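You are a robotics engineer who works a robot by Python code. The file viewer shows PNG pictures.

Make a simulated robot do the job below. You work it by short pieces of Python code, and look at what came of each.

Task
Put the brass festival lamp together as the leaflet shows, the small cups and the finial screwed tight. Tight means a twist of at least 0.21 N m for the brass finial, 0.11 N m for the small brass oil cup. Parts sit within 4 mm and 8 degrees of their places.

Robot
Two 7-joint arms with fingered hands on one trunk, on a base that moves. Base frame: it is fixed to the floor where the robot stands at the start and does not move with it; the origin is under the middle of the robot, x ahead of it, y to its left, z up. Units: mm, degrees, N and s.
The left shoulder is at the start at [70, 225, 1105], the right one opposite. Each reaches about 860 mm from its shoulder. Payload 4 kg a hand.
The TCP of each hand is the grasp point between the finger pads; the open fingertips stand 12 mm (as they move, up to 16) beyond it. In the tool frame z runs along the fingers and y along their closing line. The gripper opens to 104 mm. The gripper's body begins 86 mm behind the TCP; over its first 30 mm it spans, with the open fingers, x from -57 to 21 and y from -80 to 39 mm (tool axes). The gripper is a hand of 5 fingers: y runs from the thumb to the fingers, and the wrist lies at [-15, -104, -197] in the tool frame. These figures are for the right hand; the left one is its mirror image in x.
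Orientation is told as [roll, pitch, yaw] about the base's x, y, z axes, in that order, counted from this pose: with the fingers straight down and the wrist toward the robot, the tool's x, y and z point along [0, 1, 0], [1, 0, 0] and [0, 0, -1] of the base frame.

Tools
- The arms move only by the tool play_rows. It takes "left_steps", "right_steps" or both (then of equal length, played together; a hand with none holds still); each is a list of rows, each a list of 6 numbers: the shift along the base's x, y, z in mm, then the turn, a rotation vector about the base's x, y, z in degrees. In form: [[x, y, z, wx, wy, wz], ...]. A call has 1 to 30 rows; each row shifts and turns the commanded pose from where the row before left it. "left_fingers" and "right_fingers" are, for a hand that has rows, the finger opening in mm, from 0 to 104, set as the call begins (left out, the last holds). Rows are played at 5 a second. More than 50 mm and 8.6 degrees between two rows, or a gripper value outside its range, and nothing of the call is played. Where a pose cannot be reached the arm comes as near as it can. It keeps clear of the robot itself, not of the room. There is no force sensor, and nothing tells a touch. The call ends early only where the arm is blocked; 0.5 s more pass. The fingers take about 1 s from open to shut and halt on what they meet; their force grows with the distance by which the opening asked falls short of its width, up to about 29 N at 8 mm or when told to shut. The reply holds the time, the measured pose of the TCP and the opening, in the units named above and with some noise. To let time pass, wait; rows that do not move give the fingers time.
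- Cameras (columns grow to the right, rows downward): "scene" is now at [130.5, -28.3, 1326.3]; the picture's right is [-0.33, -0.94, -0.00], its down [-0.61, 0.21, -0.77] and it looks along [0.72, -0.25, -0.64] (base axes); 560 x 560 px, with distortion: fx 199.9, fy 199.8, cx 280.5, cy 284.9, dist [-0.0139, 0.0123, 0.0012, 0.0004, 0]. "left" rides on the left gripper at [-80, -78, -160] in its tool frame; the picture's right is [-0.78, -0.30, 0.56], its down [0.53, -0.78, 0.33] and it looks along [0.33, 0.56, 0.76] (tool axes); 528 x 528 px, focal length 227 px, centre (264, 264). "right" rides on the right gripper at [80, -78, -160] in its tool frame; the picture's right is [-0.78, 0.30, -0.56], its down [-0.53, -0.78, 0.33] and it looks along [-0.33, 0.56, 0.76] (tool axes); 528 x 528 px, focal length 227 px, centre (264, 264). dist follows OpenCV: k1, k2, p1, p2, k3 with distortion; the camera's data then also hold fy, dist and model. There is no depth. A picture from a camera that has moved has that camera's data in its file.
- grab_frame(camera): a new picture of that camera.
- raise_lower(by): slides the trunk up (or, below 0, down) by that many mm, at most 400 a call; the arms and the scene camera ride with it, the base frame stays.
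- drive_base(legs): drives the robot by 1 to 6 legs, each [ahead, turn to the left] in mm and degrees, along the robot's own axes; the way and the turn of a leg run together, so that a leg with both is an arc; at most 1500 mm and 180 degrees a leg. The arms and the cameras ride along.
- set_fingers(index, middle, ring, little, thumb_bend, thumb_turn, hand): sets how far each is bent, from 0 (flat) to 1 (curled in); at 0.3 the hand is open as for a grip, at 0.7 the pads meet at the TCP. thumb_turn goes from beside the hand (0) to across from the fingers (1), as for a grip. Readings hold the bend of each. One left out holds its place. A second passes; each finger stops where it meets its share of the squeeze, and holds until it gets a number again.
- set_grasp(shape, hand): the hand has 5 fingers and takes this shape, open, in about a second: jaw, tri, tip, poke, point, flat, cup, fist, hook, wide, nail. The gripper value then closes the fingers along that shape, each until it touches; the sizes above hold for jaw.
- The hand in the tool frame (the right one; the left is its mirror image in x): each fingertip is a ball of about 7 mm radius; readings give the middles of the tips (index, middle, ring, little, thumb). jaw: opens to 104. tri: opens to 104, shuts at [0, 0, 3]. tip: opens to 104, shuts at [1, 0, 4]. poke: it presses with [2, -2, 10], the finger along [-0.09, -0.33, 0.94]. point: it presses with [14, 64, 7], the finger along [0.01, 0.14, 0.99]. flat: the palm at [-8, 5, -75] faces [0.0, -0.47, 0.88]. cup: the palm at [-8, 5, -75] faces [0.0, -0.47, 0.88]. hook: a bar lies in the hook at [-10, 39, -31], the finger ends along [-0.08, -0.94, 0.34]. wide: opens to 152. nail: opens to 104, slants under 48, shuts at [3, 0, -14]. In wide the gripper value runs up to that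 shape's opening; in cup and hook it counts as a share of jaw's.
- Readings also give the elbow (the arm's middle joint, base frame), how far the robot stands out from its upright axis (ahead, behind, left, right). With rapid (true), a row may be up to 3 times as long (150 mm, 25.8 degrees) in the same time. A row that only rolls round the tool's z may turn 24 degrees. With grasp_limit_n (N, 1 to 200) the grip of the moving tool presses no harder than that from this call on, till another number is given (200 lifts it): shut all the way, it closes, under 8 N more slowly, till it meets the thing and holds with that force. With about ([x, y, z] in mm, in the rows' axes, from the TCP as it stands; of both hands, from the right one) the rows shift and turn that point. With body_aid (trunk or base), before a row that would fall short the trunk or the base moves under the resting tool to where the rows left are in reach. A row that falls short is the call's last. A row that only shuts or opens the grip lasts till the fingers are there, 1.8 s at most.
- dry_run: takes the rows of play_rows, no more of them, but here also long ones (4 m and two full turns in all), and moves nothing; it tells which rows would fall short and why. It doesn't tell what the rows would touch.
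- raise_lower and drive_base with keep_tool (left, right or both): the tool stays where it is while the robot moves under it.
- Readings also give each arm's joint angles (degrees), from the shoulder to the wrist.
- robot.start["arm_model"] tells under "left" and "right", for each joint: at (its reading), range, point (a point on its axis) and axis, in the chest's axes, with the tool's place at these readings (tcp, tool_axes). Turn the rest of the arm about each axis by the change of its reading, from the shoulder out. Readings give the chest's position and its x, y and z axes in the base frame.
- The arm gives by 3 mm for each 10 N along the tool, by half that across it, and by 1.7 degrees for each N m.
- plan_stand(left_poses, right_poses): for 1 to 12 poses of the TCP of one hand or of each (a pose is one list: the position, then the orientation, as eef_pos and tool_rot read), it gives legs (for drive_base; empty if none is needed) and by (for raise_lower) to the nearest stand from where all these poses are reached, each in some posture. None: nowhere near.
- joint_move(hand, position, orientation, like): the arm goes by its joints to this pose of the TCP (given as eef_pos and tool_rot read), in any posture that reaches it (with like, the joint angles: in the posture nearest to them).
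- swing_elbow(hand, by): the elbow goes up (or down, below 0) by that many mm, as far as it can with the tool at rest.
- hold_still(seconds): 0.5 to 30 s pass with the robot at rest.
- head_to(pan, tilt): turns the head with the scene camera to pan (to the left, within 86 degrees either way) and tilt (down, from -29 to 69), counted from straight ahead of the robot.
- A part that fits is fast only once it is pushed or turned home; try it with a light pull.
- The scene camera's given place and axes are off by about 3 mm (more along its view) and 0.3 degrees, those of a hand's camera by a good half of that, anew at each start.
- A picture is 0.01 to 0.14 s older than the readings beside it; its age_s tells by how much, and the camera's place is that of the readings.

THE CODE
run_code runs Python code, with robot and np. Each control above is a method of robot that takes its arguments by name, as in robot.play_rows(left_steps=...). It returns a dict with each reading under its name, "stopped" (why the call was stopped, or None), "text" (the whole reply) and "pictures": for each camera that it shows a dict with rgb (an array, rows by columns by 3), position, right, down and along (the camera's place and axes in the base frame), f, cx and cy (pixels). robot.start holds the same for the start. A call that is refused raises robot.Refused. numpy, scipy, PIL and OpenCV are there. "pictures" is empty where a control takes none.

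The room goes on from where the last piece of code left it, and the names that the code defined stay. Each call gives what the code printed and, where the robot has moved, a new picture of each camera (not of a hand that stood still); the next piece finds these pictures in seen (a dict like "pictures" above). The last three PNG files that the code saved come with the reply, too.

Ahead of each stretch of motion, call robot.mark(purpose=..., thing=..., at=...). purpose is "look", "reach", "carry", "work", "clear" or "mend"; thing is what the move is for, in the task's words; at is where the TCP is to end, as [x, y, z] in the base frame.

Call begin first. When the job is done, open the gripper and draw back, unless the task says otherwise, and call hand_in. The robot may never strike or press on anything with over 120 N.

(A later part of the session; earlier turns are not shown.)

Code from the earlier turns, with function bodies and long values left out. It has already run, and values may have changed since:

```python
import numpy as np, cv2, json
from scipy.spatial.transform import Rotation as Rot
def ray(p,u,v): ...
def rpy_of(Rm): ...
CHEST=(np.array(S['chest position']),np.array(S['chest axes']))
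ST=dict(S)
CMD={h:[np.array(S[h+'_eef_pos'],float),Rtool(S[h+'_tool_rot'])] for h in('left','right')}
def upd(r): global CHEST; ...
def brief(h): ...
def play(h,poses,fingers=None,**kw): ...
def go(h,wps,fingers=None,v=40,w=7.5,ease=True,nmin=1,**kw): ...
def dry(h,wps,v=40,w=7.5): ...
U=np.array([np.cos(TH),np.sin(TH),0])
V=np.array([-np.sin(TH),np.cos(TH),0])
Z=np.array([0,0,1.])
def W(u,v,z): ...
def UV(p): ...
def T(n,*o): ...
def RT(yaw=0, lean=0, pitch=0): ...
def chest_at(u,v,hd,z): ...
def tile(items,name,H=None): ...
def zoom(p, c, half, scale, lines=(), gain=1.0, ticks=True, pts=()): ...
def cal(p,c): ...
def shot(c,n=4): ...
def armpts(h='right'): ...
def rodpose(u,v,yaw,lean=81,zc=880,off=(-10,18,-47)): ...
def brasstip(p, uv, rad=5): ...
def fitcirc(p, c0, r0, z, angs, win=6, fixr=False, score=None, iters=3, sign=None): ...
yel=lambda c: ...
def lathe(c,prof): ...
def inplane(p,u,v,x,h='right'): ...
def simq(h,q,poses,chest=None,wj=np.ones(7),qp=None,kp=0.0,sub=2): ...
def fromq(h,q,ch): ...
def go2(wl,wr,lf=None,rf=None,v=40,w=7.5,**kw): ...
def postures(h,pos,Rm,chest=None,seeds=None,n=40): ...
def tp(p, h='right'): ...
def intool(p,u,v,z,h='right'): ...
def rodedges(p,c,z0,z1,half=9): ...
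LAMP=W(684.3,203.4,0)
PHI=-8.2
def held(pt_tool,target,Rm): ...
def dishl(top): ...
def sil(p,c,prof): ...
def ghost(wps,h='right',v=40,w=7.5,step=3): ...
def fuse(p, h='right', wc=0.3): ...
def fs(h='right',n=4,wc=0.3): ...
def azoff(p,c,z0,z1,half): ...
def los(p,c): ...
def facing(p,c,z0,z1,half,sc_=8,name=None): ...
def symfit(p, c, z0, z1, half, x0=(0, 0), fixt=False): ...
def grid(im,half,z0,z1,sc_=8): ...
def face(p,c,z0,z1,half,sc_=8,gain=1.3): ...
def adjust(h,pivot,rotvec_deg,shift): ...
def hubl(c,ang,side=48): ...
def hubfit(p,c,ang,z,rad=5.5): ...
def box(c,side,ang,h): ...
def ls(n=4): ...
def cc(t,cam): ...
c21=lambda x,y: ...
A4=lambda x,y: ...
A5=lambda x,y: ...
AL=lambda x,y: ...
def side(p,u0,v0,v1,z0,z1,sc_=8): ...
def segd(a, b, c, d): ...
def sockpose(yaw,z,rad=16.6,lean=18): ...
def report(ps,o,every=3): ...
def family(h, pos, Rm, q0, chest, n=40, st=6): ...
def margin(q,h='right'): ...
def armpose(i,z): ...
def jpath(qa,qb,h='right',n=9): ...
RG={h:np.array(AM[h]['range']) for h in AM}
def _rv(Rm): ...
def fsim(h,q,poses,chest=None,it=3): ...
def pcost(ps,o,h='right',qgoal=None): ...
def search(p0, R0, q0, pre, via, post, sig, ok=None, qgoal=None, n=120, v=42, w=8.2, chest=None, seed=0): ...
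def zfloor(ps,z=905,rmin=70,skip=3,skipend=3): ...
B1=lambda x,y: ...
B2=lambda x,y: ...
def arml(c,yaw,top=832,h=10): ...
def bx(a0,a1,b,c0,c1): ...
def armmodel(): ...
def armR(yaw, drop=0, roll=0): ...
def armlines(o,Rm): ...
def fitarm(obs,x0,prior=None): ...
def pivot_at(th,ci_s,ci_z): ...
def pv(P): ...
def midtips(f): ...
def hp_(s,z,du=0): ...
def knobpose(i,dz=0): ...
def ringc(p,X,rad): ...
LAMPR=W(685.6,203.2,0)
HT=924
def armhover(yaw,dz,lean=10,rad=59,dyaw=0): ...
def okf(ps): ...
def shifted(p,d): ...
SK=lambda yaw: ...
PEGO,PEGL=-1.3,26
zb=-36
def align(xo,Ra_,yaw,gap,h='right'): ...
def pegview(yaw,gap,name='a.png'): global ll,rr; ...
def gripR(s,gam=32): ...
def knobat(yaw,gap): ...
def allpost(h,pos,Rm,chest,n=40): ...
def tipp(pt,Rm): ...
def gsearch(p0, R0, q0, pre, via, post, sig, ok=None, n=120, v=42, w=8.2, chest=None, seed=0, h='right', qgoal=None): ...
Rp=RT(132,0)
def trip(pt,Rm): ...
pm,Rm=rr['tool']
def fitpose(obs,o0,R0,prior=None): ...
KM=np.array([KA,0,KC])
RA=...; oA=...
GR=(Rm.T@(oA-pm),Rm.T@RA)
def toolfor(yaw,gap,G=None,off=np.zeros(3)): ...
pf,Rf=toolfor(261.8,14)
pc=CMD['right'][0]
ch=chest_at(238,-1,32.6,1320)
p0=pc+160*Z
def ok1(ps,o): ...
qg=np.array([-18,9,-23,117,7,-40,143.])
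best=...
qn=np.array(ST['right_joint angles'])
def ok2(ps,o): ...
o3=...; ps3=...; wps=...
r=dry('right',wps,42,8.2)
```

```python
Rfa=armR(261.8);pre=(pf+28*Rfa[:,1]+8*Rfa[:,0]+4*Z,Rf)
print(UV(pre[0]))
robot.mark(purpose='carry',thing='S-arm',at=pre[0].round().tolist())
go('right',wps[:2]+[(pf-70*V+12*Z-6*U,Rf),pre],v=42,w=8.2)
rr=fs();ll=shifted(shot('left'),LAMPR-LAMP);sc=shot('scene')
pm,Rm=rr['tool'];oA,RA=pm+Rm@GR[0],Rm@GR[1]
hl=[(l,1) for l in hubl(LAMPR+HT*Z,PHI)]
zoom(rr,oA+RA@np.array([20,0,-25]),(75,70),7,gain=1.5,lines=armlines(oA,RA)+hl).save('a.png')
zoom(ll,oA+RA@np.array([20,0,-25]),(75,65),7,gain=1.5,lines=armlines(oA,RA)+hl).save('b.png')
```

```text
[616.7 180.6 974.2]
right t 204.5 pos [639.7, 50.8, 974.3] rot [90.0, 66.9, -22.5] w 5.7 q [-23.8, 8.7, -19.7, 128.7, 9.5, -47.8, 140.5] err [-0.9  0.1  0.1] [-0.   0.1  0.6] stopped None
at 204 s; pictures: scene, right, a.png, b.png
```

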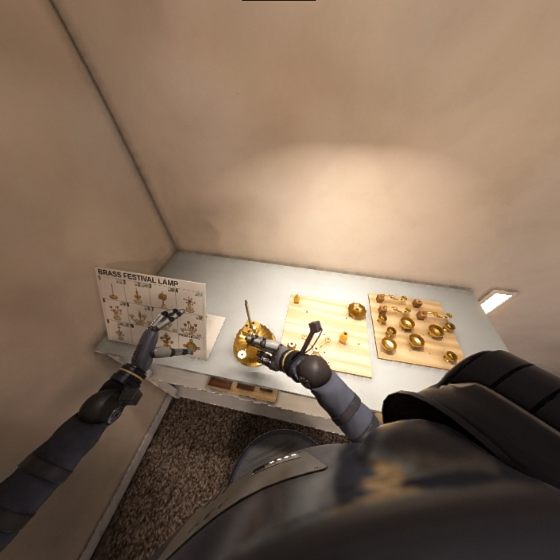

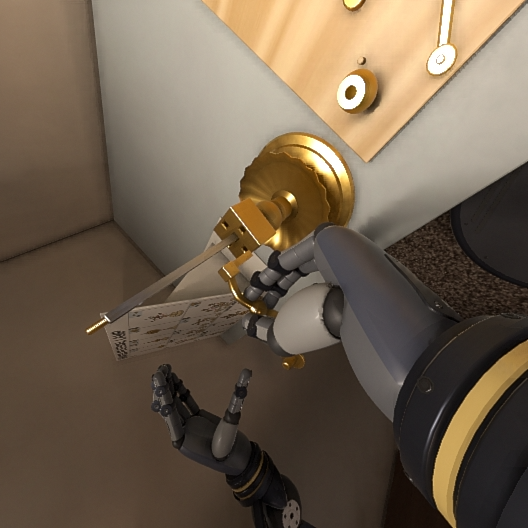

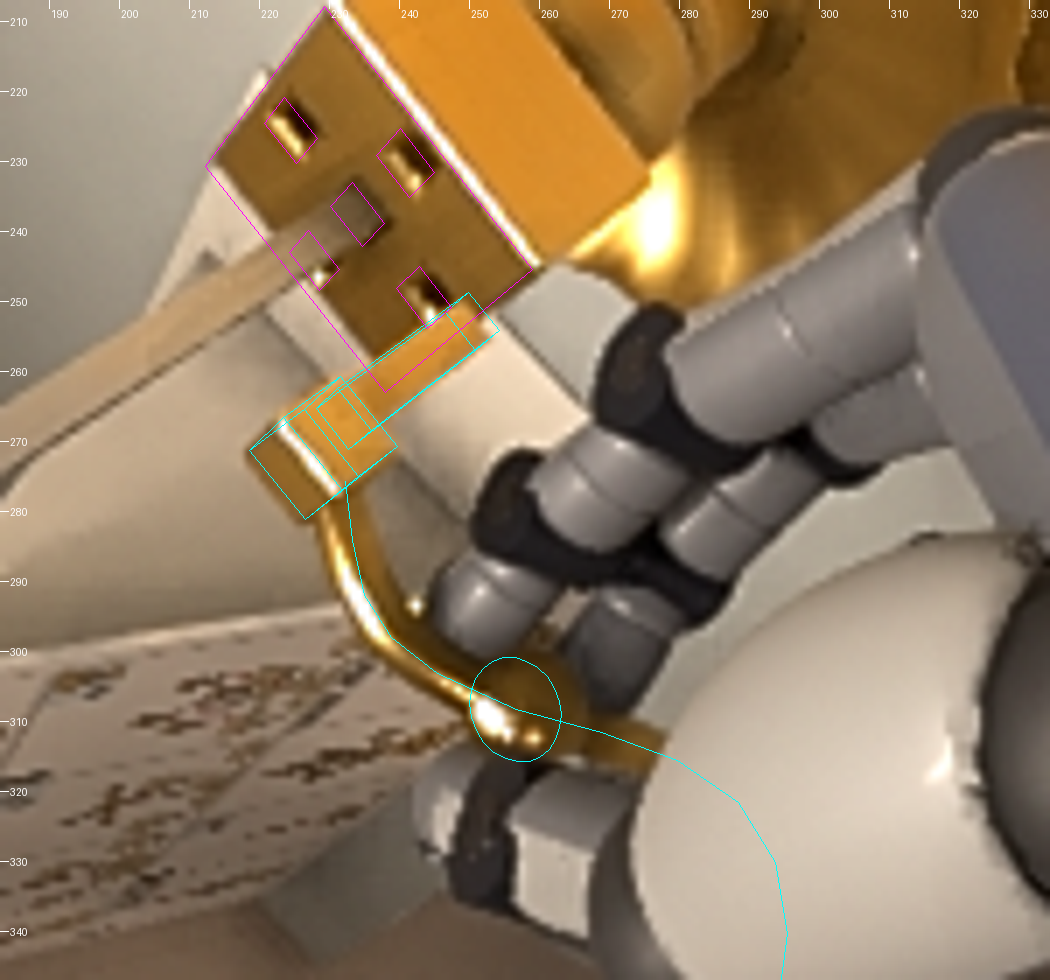

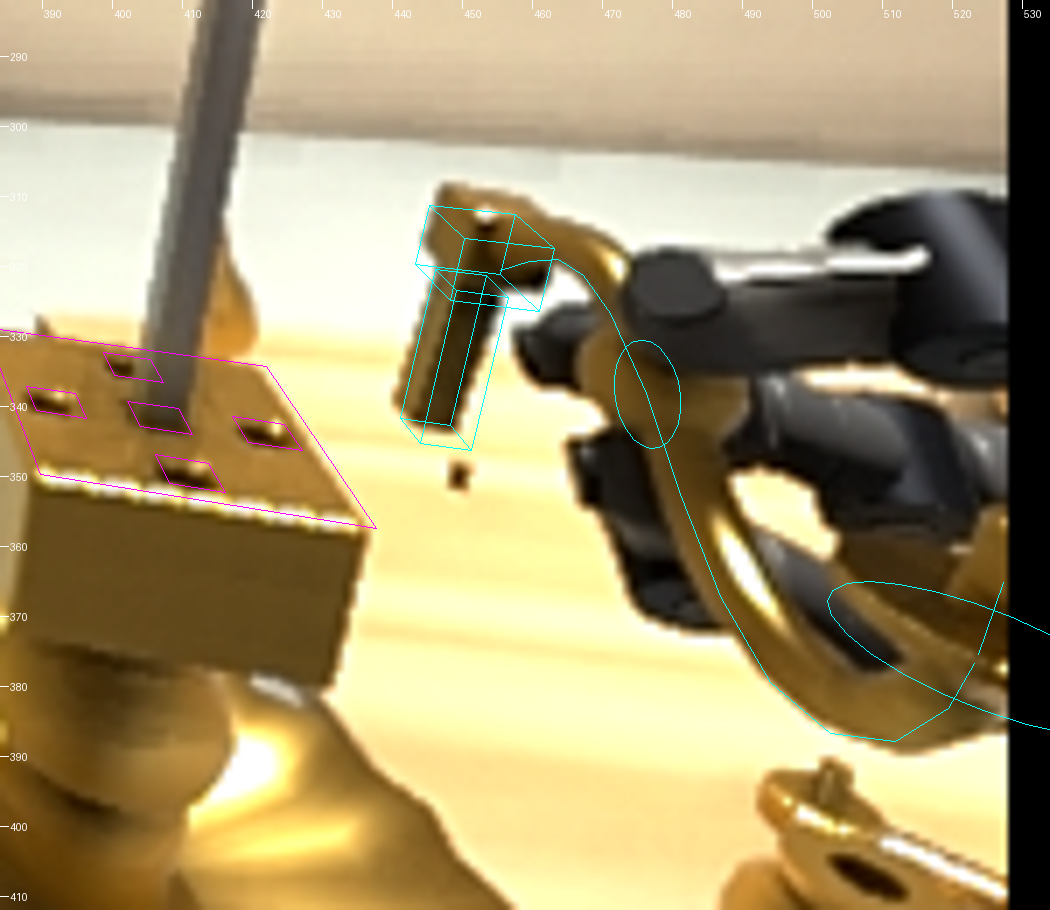

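```python
rrP,llP=rr,ll
ph=toolfor(261.8,6)
robot.mark(purpose='carry',thing='S-arm',at=ph[0].round().tolist())
go('right',[(ph[0]+5*Z+4*Rfa[:,1]+2*Rfa[:,0],ph[1],10),(ph[0],ph[1],4)])
def pv2(yaw,G=None,name='a.png',gain=(1.3,1.3),hub=True,sc_=13):
    global rr,ll,oA,RA,pm,Rm
    G=G or GR;rr=fs();ll=shifted(shot('left'),LAMPR-LAMP);pm,Rm=rr['tool'];oA,RA=pm+Rm@G[0],Rm@G[1]
    ln=armlines(oA,RA)[:12]+[(l,1) for l in hubl(LAMPR+HT*Z,PHI)];c=SK(yaw)+14*Z
    tile([zoom(rr,c,(32,32),sc_,gain=gain[0],lines=ln),zoom(ll,c,(30,32),sc_,gain=gain[1],lines=ln)],name)
    tile([zoom(rr,c,(32,32),sc_,gain=gain[0]),zoom(ll,c,(30,32),sc_,gain=gain[1])],'b.png')
pv2(261.8)
```

```text
right t 206.0 pos [656.9, 74.6, 963.5] rot [89.8, 66.9, -23.2] w 4.4 q [-19.2, 6.1, -21.0, 123.2, 7.8, -47.5, 141.1] err [-0.8  0.4  1.3] [-0.1  0.1  0. ] stopped None
at 206 s; pictures: scene, right, a.png, b.png
```

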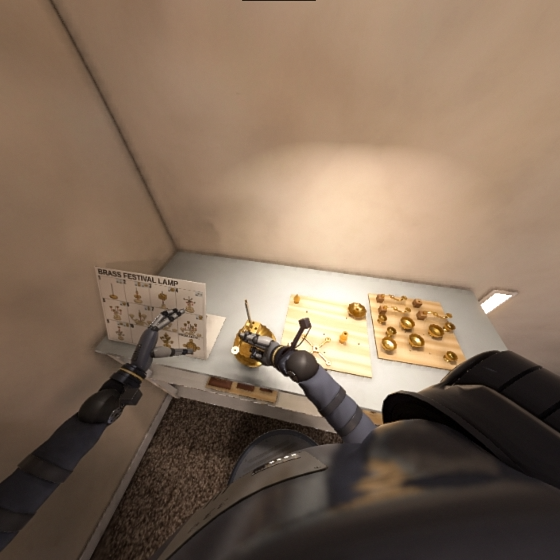

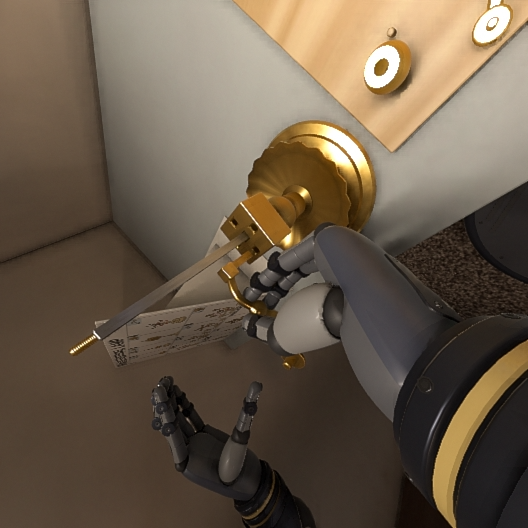

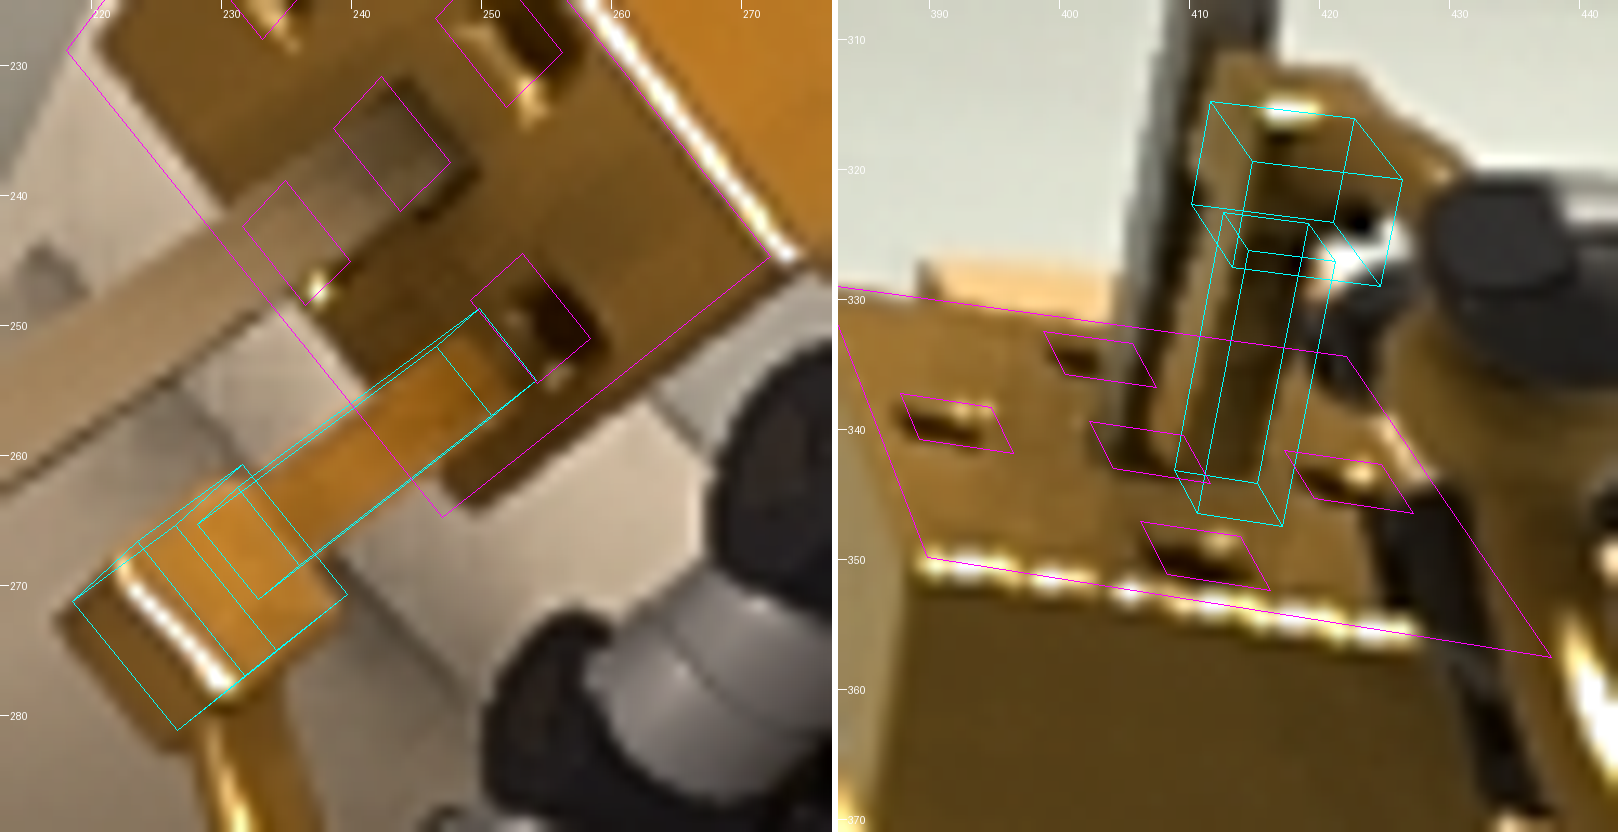

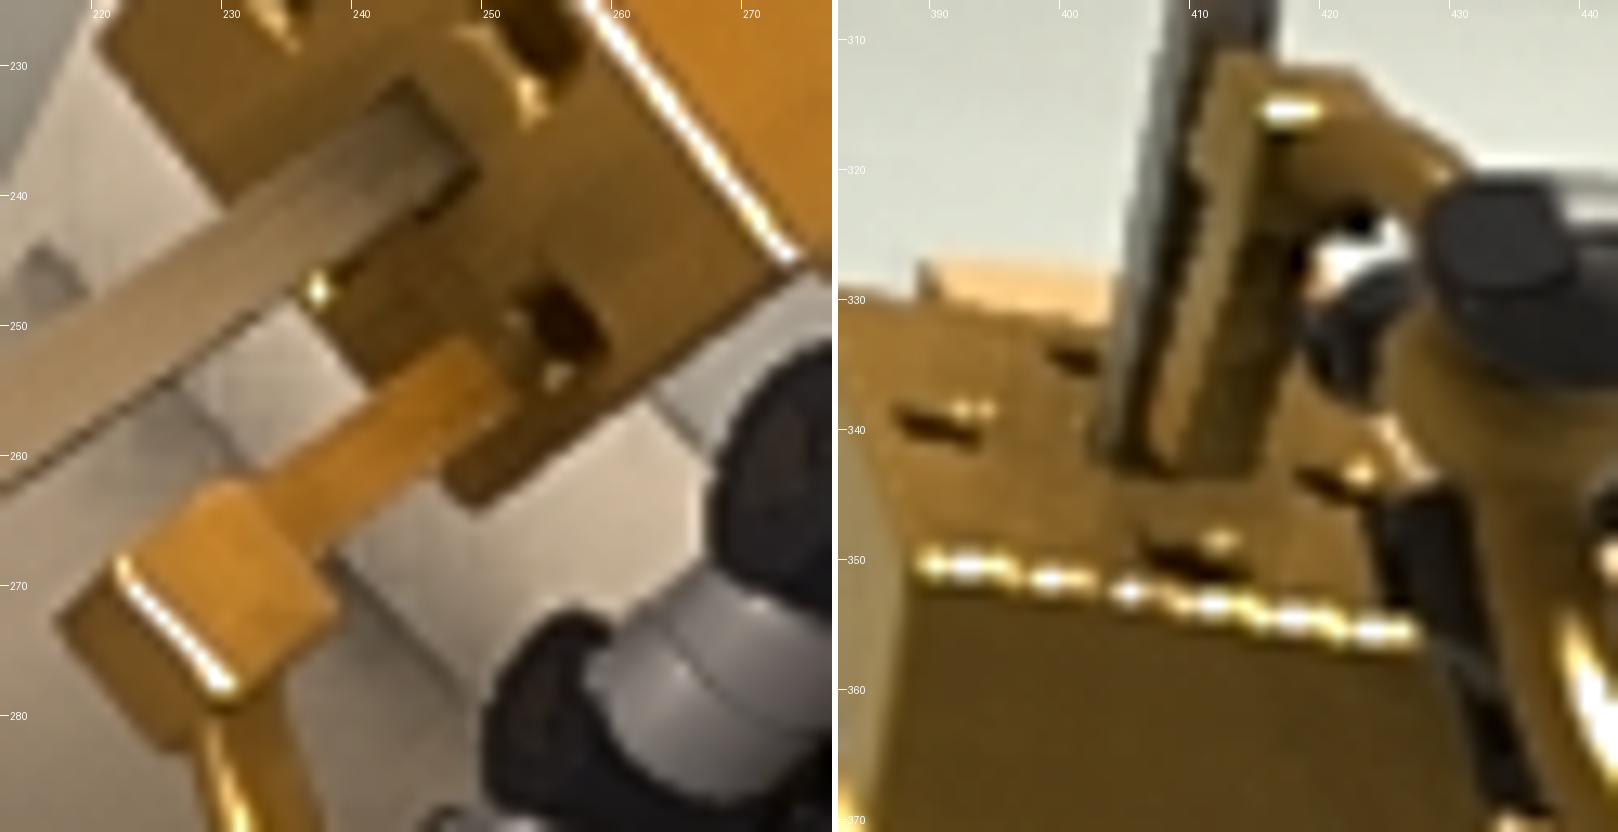

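```python
def reg(p,du,dv): q=dict(p);q['cx']=p['cx']+du;q['cy']=p['cy']+dv;return q
r2,l2=reg(rr,2.3,0),reg(ll,-0.7,0.2)
tile([zoom(r2,(270,335),(45,42),9,gain=1.6),zoom(l2,(455,365),(50,50),8,gain=1.3)],'a.png')
def mkobs(L,po,pw=3.3):
    return [(r2,(-5.5,-5.5,0),217.2,272.7,.6),(r2,(5.5,-5.5,0),225.3,283,.7),(r2,(-5.5,5.5,0),222,267.5,.6),(r2,(5.5,5.5,0),231,278.5,.7),(r2,(-5.5,5.5,-10),231,261.7,.6),(r2,(5.5,5.5,-10),239.2,272,.6),
    (r2,(po-pw,pw,-L),248.7,250.6,.5),(r2,(po+pw,pw,-L),252.5,256,.5),
    (l2,(-5.5,-5.5,0),412,310.8,.6),(l2,(-5.5,5.5,0),422.7,312.3,.7),(l2,(5.5,-5.5,0),415.5,315.5,.7),(l2,(-5.5,-5.5,-10),410.2,319.8,.8),(l2,(po+pw,-pw,-L),409,343.5,.5),(l2,(po+pw,pw,-L),415,344,.5),(l2,(po-pw,-pw,-L),407,341,.8)]
def show(o,R_,yaw,L=36,po=None):
    po=PEGO if po is None else po;Ra=armR(yaw)
    print('tip in socket frame (a,b,z)',(Ra.T@(o+R_@np.array([po,0,-L])-SK(yaw))).round(2),'rot err about a,b,z',np.degrees(Ra.T@Rot.from_matrix(R_@Ra.T).as_rotvec()).round(1))
for L in(35,36):
  for po in(-1.3,-.5):
    o_,R_,e=fitpose(mkobs(L,po),oA,RA);print(L,po,(e@e).round(1));show(o_,R_,261.8,L,po)
```

```text
35 -1.3 21.3
tip in socket frame (a,b,z) [-0.  -0.7 10.9] rot err about a,b,z [-2.9 -0.6  0.6]
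35 -0.5 22.1
tip in socket frame (a,b,z) [ 0.  -0.7 11. ] rot err about a,b,z [-2.9  0.7 -0.1]
36 -1.3 11.2
tip in socket frame (a,b,z) [-0.1 -0.9 10.3] rot err about a,b,z [-3.5 -0.5  0.9]
36 -0.5 12.7
tip in socket frame (a,b,z) [-0.1 -0.8 10.3] rot err about a,b,z [-3.4  0.8  0.2]
at 206 s; pictures: a.png
```

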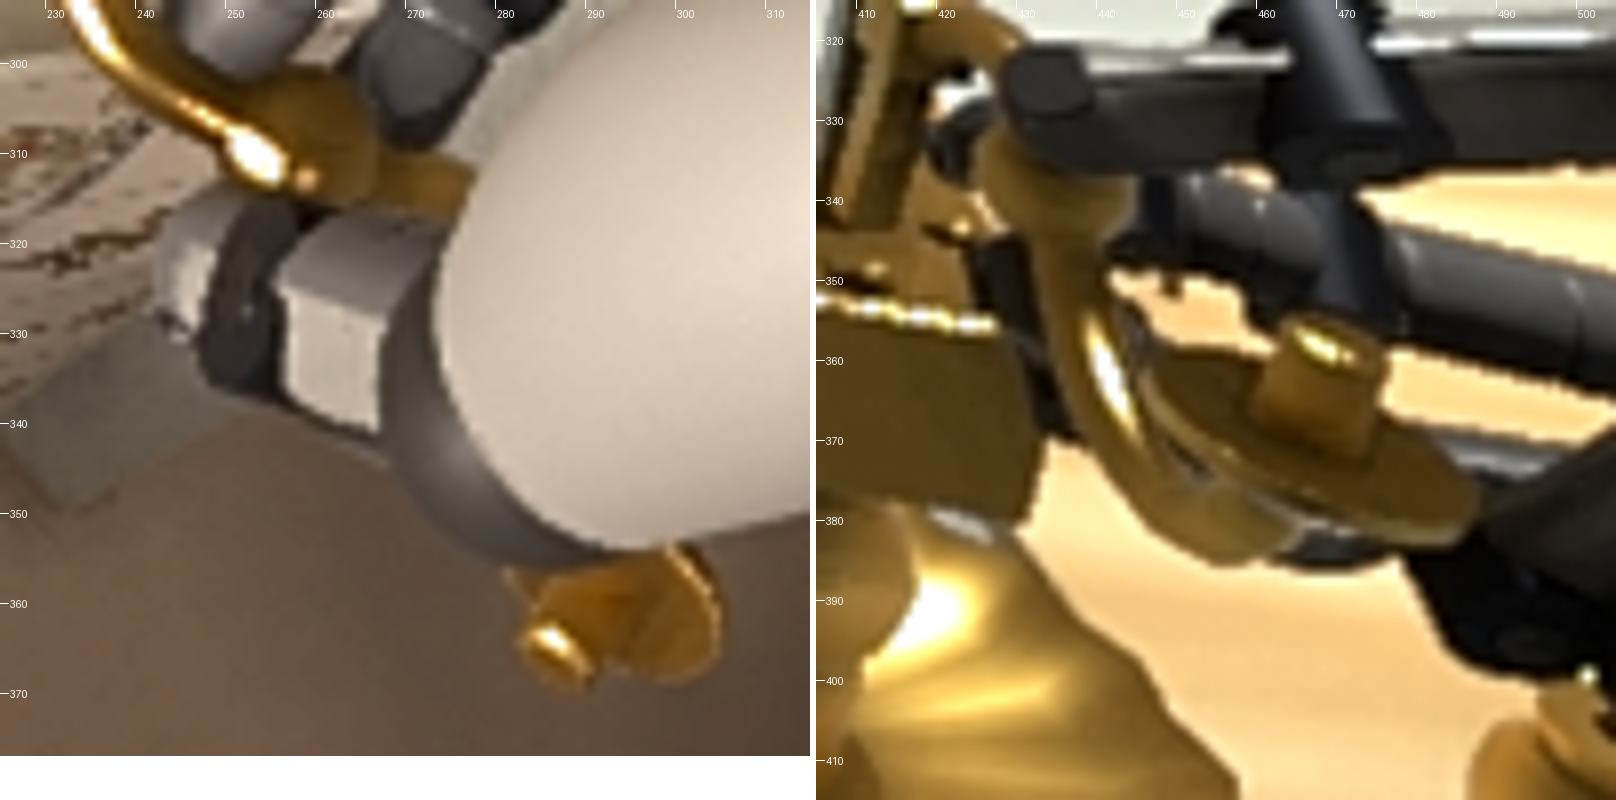

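```python
Kx=T('knob',(r2,257.7,308.5),(l2,434.5,336.5));Px=T('pin',(r2,286.5,365.5),(l2,469.5,358))
o_,R_,e=fitpose(mkobs(36,-1.3),oA,RA)
print(R_.T@(Kx-o_),R_.T@(Px-o_))
for pin in[(91,0,12),(91,0,10),(92,0,11)]:
  for po in(-1.3,-.6):
    ob=mkobs(36,po)+[(r2,KM,257.7,308.5,.8),(l2,KM,434.5,336.5,.8),(r2,pin,286.5,365.5,1.5),(l2,pin,469.5,358,1.5)]
    o_,R_,e=fitpose(ob,oA,RA);print(pin,po,(e@e).round(1),e[-8:].round(1));show(o_,R_,261.8,36,po)
```

```text
knob [628.9 208.5 966.5] [[-0.7, 0.1], [0.4, 0.6]]
pin [579.5 213.9 980. ] [[-0.2, -0.0], [0.3, 0.2]]
[39.4  1.1 -4. ] [89.2  1.2  9.1]
(91, 0, 12) -1.3 23.4 [-0.5  1.2 -0.5  1.4 -0.3  2.4  0.6 -0.2]
tip in socket frame (a,b,z) [-0.5 -0.8 10.3] rot err about a,b,z [-3.3  0.3  1.1]
(91, 0, 12) -0.6 20.9 [-0.5  0.8 -0.7  1.6 -0.   2.   0.4  0.3]
tip in socket frame (a,b,z) [-0.2 -0.8 10.3] rot err about a,b,z [-3.5  0.7  1. ]
(91, 0, 10) -1.3 18.2 [-0.9  1.4 -0.3  0.9  0.2  1.5  0.4  0.6]
tip in socket frame (a,b,z) [-0.3 -0.8 10.3] rot err about a,b,z [-3.4 -0.2  1.1]
(91, 0, 10) -0.6 19.0 [-0.8  1.  -0.5  1.1  0.4  1.1  0.1  1.1]
tip in socket frame (a,b,z) [ 0.1 -0.9 10.4] rot err about a,b,z [-3.6  0.2  1. ]
(92, 0, 11) -1.3 24.1 [-0.9  1.3 -0.7  1.   0.2  2.6  0.6  0.7]
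tip in socket frame (a,b,z) [-0.4 -0.8 10.3] rot err about a,b,z [-3.4 -0.   0.8]
(92, 0, 11) -0.6 23.3 [-0.8  1.  -0.9  1.2  0.5  2.2  0.4  1.1]
tip in socket frame (a,b,z) [-0.1 -0.8 10.3] rot err about a,b,z [-3.5  0.4  0.7]
at 206 s; pictures: none, as the robot has not moved
```

```python
ob=mkobs(36,-1.0)+[(r2,KM,257.7,308.5,.8),(l2,KM,434.5,336.5,.8),(r2,(90.5,0,10),286.5,365.5,1.5),(l2,(90.5,0,10),469.5,358,1.5)]
o_,R_,e=fitpose(ob,oA,RA);PEGO=-1.0;show(o_,R_,261.8)
# grip in the tool frame, from the right camera's own (unregistered) pose
dd=ray(rr,250,255)[1]-ray(r2,250,255)[1];dist=np.linalg.norm(SK(261.8)-rr['position'])
GR=(Rm.T@(o_+dd*dist-pm),Rm.T@R_)
P1=align(o_,R_,261.8,2.0)
robot.mark(purpose='carry',thing='S-arm',at=P1[0].round().tolist())
go('right',[(P1[0]+3*Z,P1[1],3),(P1[0],P1[1],1.5)],w=2,ease=False)
pv2(261.8)
```

```text
tip in socket frame (a,b,z) [-0.1 -0.9 10.3] rot err about a,b,z [-3.5 -0.   1.2]
right t 207.1 pos [657.3, 76.9, 955.1] rot [81.4, 66.1, -32.3] w 4.4 q [-19.1, 3.4, -21.3, 123.0, 3.2, -51.1, 141.4] err [-0.8  1.   1. ] [-0.1 -0.2 -0.1] stopped None
at 207 s; pictures: scene, right, a.png, b.png
```

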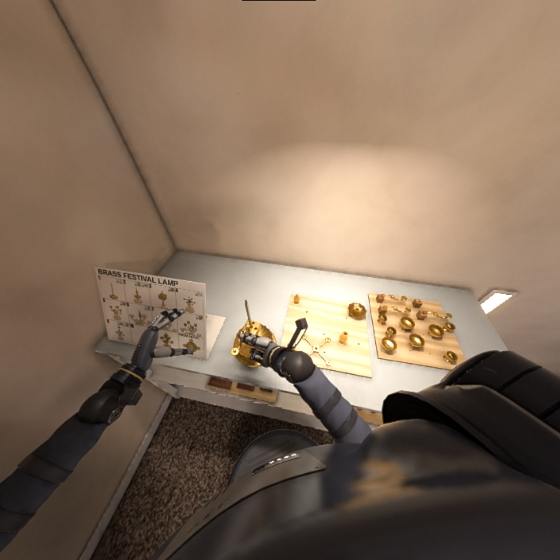

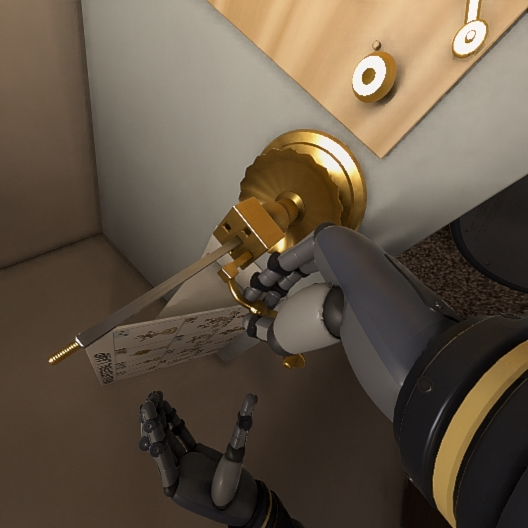

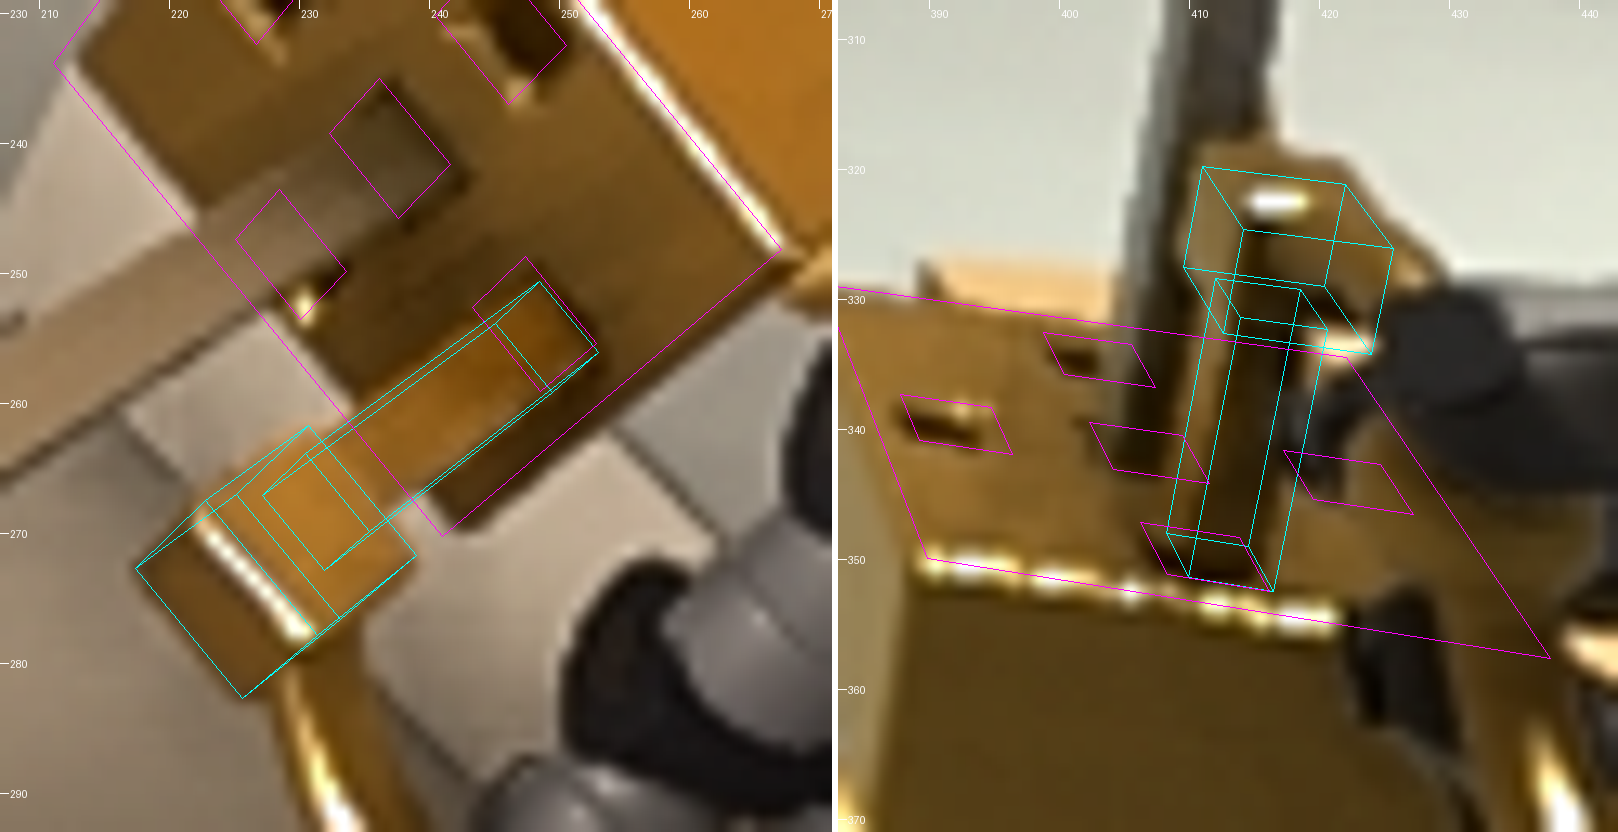

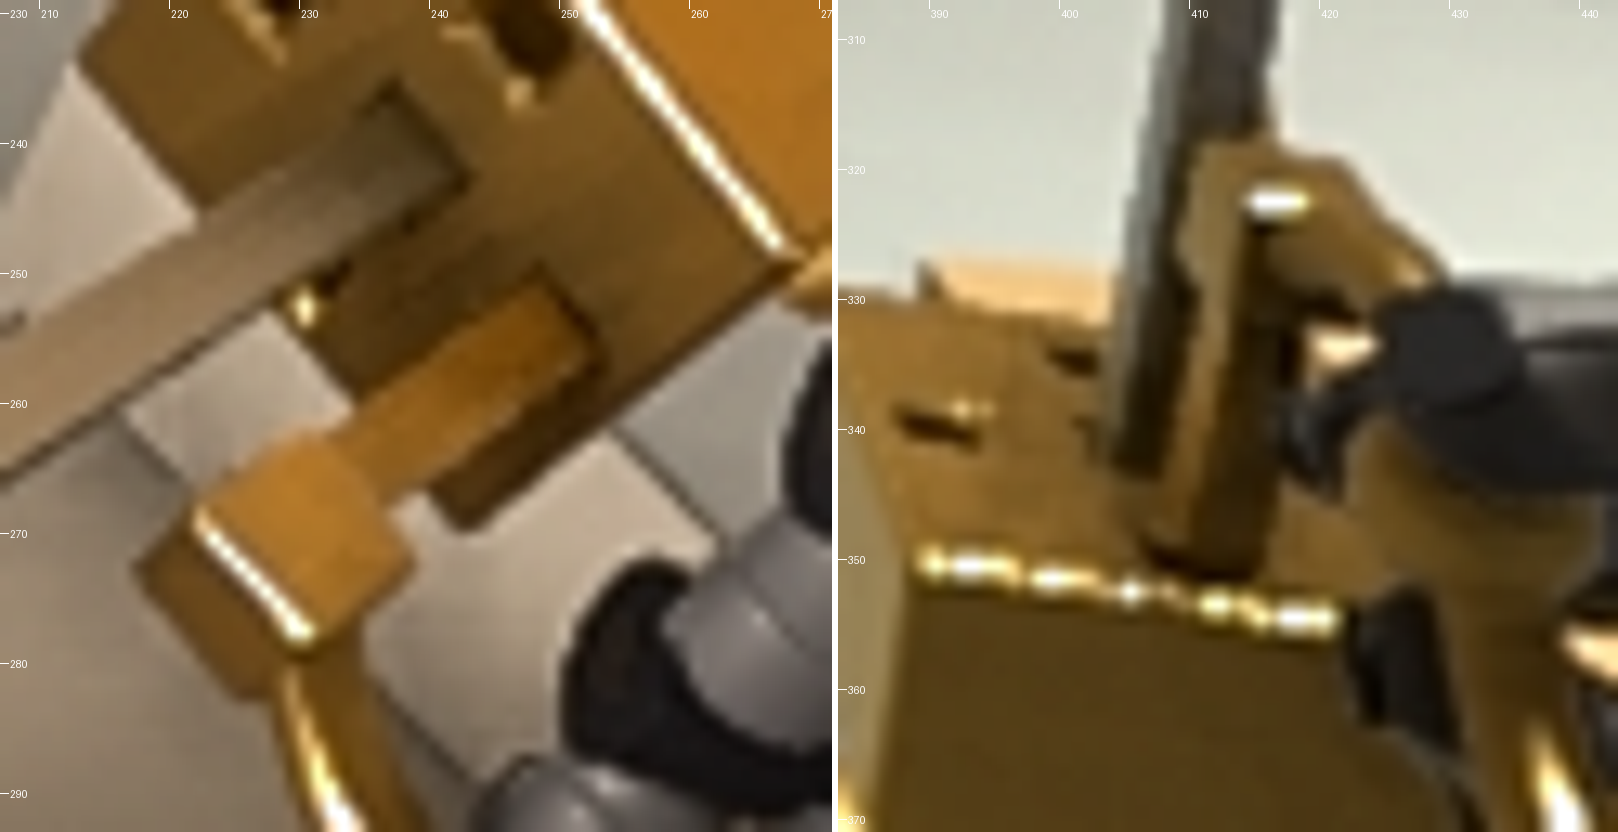

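```python
Ra=armR(261.8);p,Rm_=CMD['right'];p1=p-0.4*Ra[:,1]-0.15*Ra[:,0]
robot.mark(purpose='carry',thing='S-arm',at=(p1-28*Z).round().tolist())
play('right',[(p1-z*Z,Rm_) for z in(.5,2,3.5,5,7)]);brief('right')
pv2(261.8)
```

```text
right t 208.4 pos [657.8, 77.0, 951.1] rot [81.6, 66.1, -31.9] w 4.4 q [-19.1, 3.3, -21.3, 121.9, 3.3, -49.9, 141.2] err [-0.5  0.7  4. ] [-0.  -0.3  0.1] stopped None
at 208 s; pictures: scene, right, a.png, b.png
```

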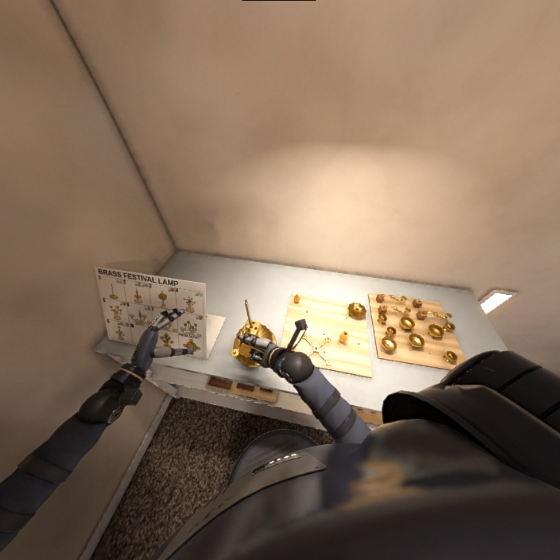

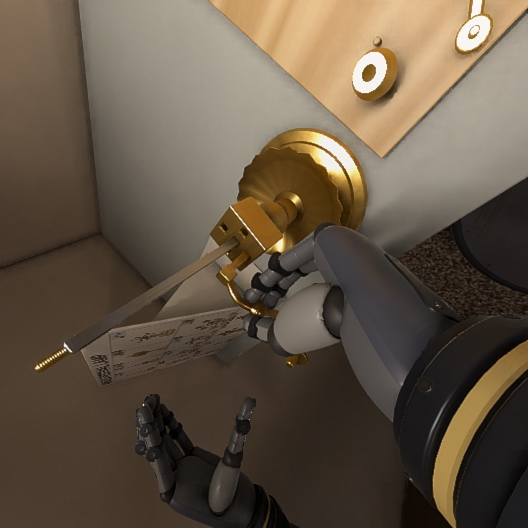

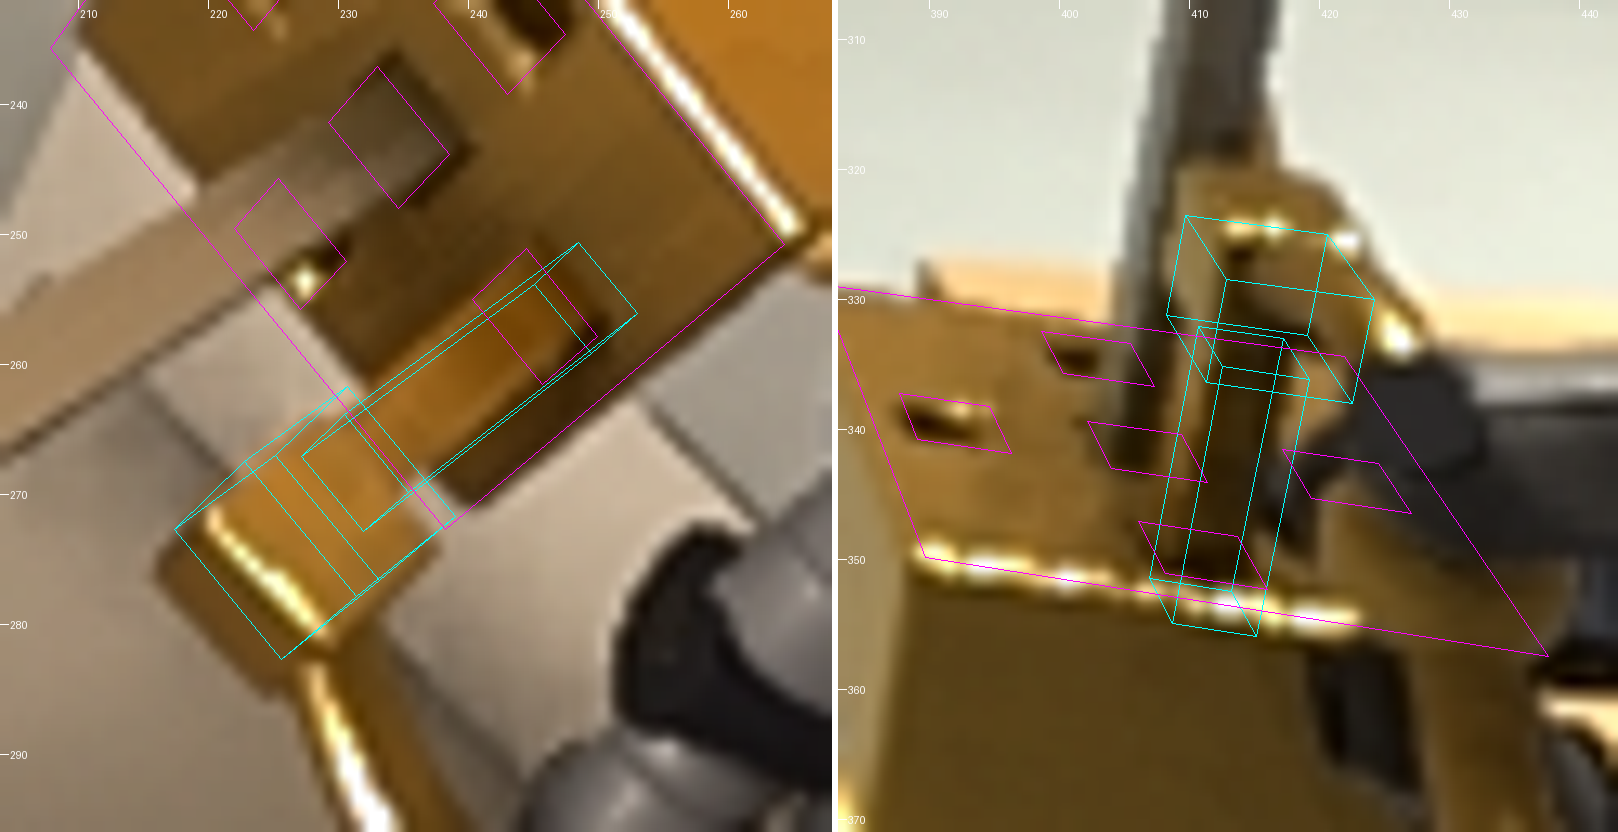

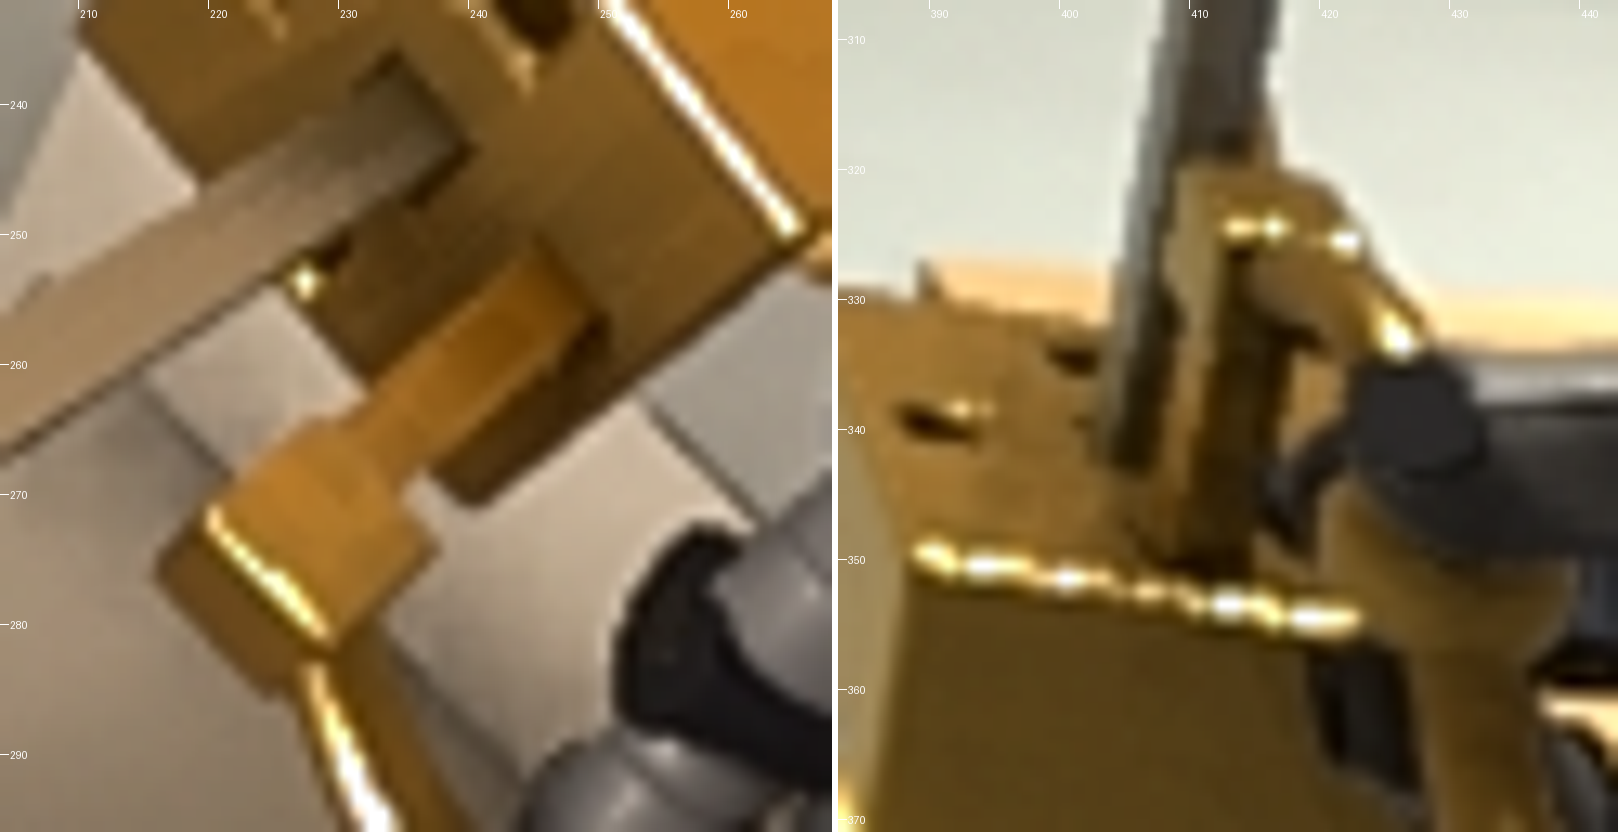

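```python
p,Rm_=CMD['right'];p2=p+5.5*Z-0.9*Ra[:,1]+0.5*Ra[:,0]
robot.mark(purpose='mend',thing='S-arm',at=p2.round().tolist())
play('right',[(p+3*Z,Rm_),(p+5.5*Z,Rm_),(p2,Rm_)]);brief('right')
pv2(261.8)
```

```text
right t 209.3 pos [655.8, 76.4, 953.1] rot [81.4, 66.2, -32.2] w 4.9 q [-19.1, 3.1, -21.3, 122.6, 3.1, -50.9, 141.2] err [-2.4 -0.9  0.5] [-0.  -0.2 -0. ] stopped None
at 209 s; pictures: scene, right, a.png, b.png
```

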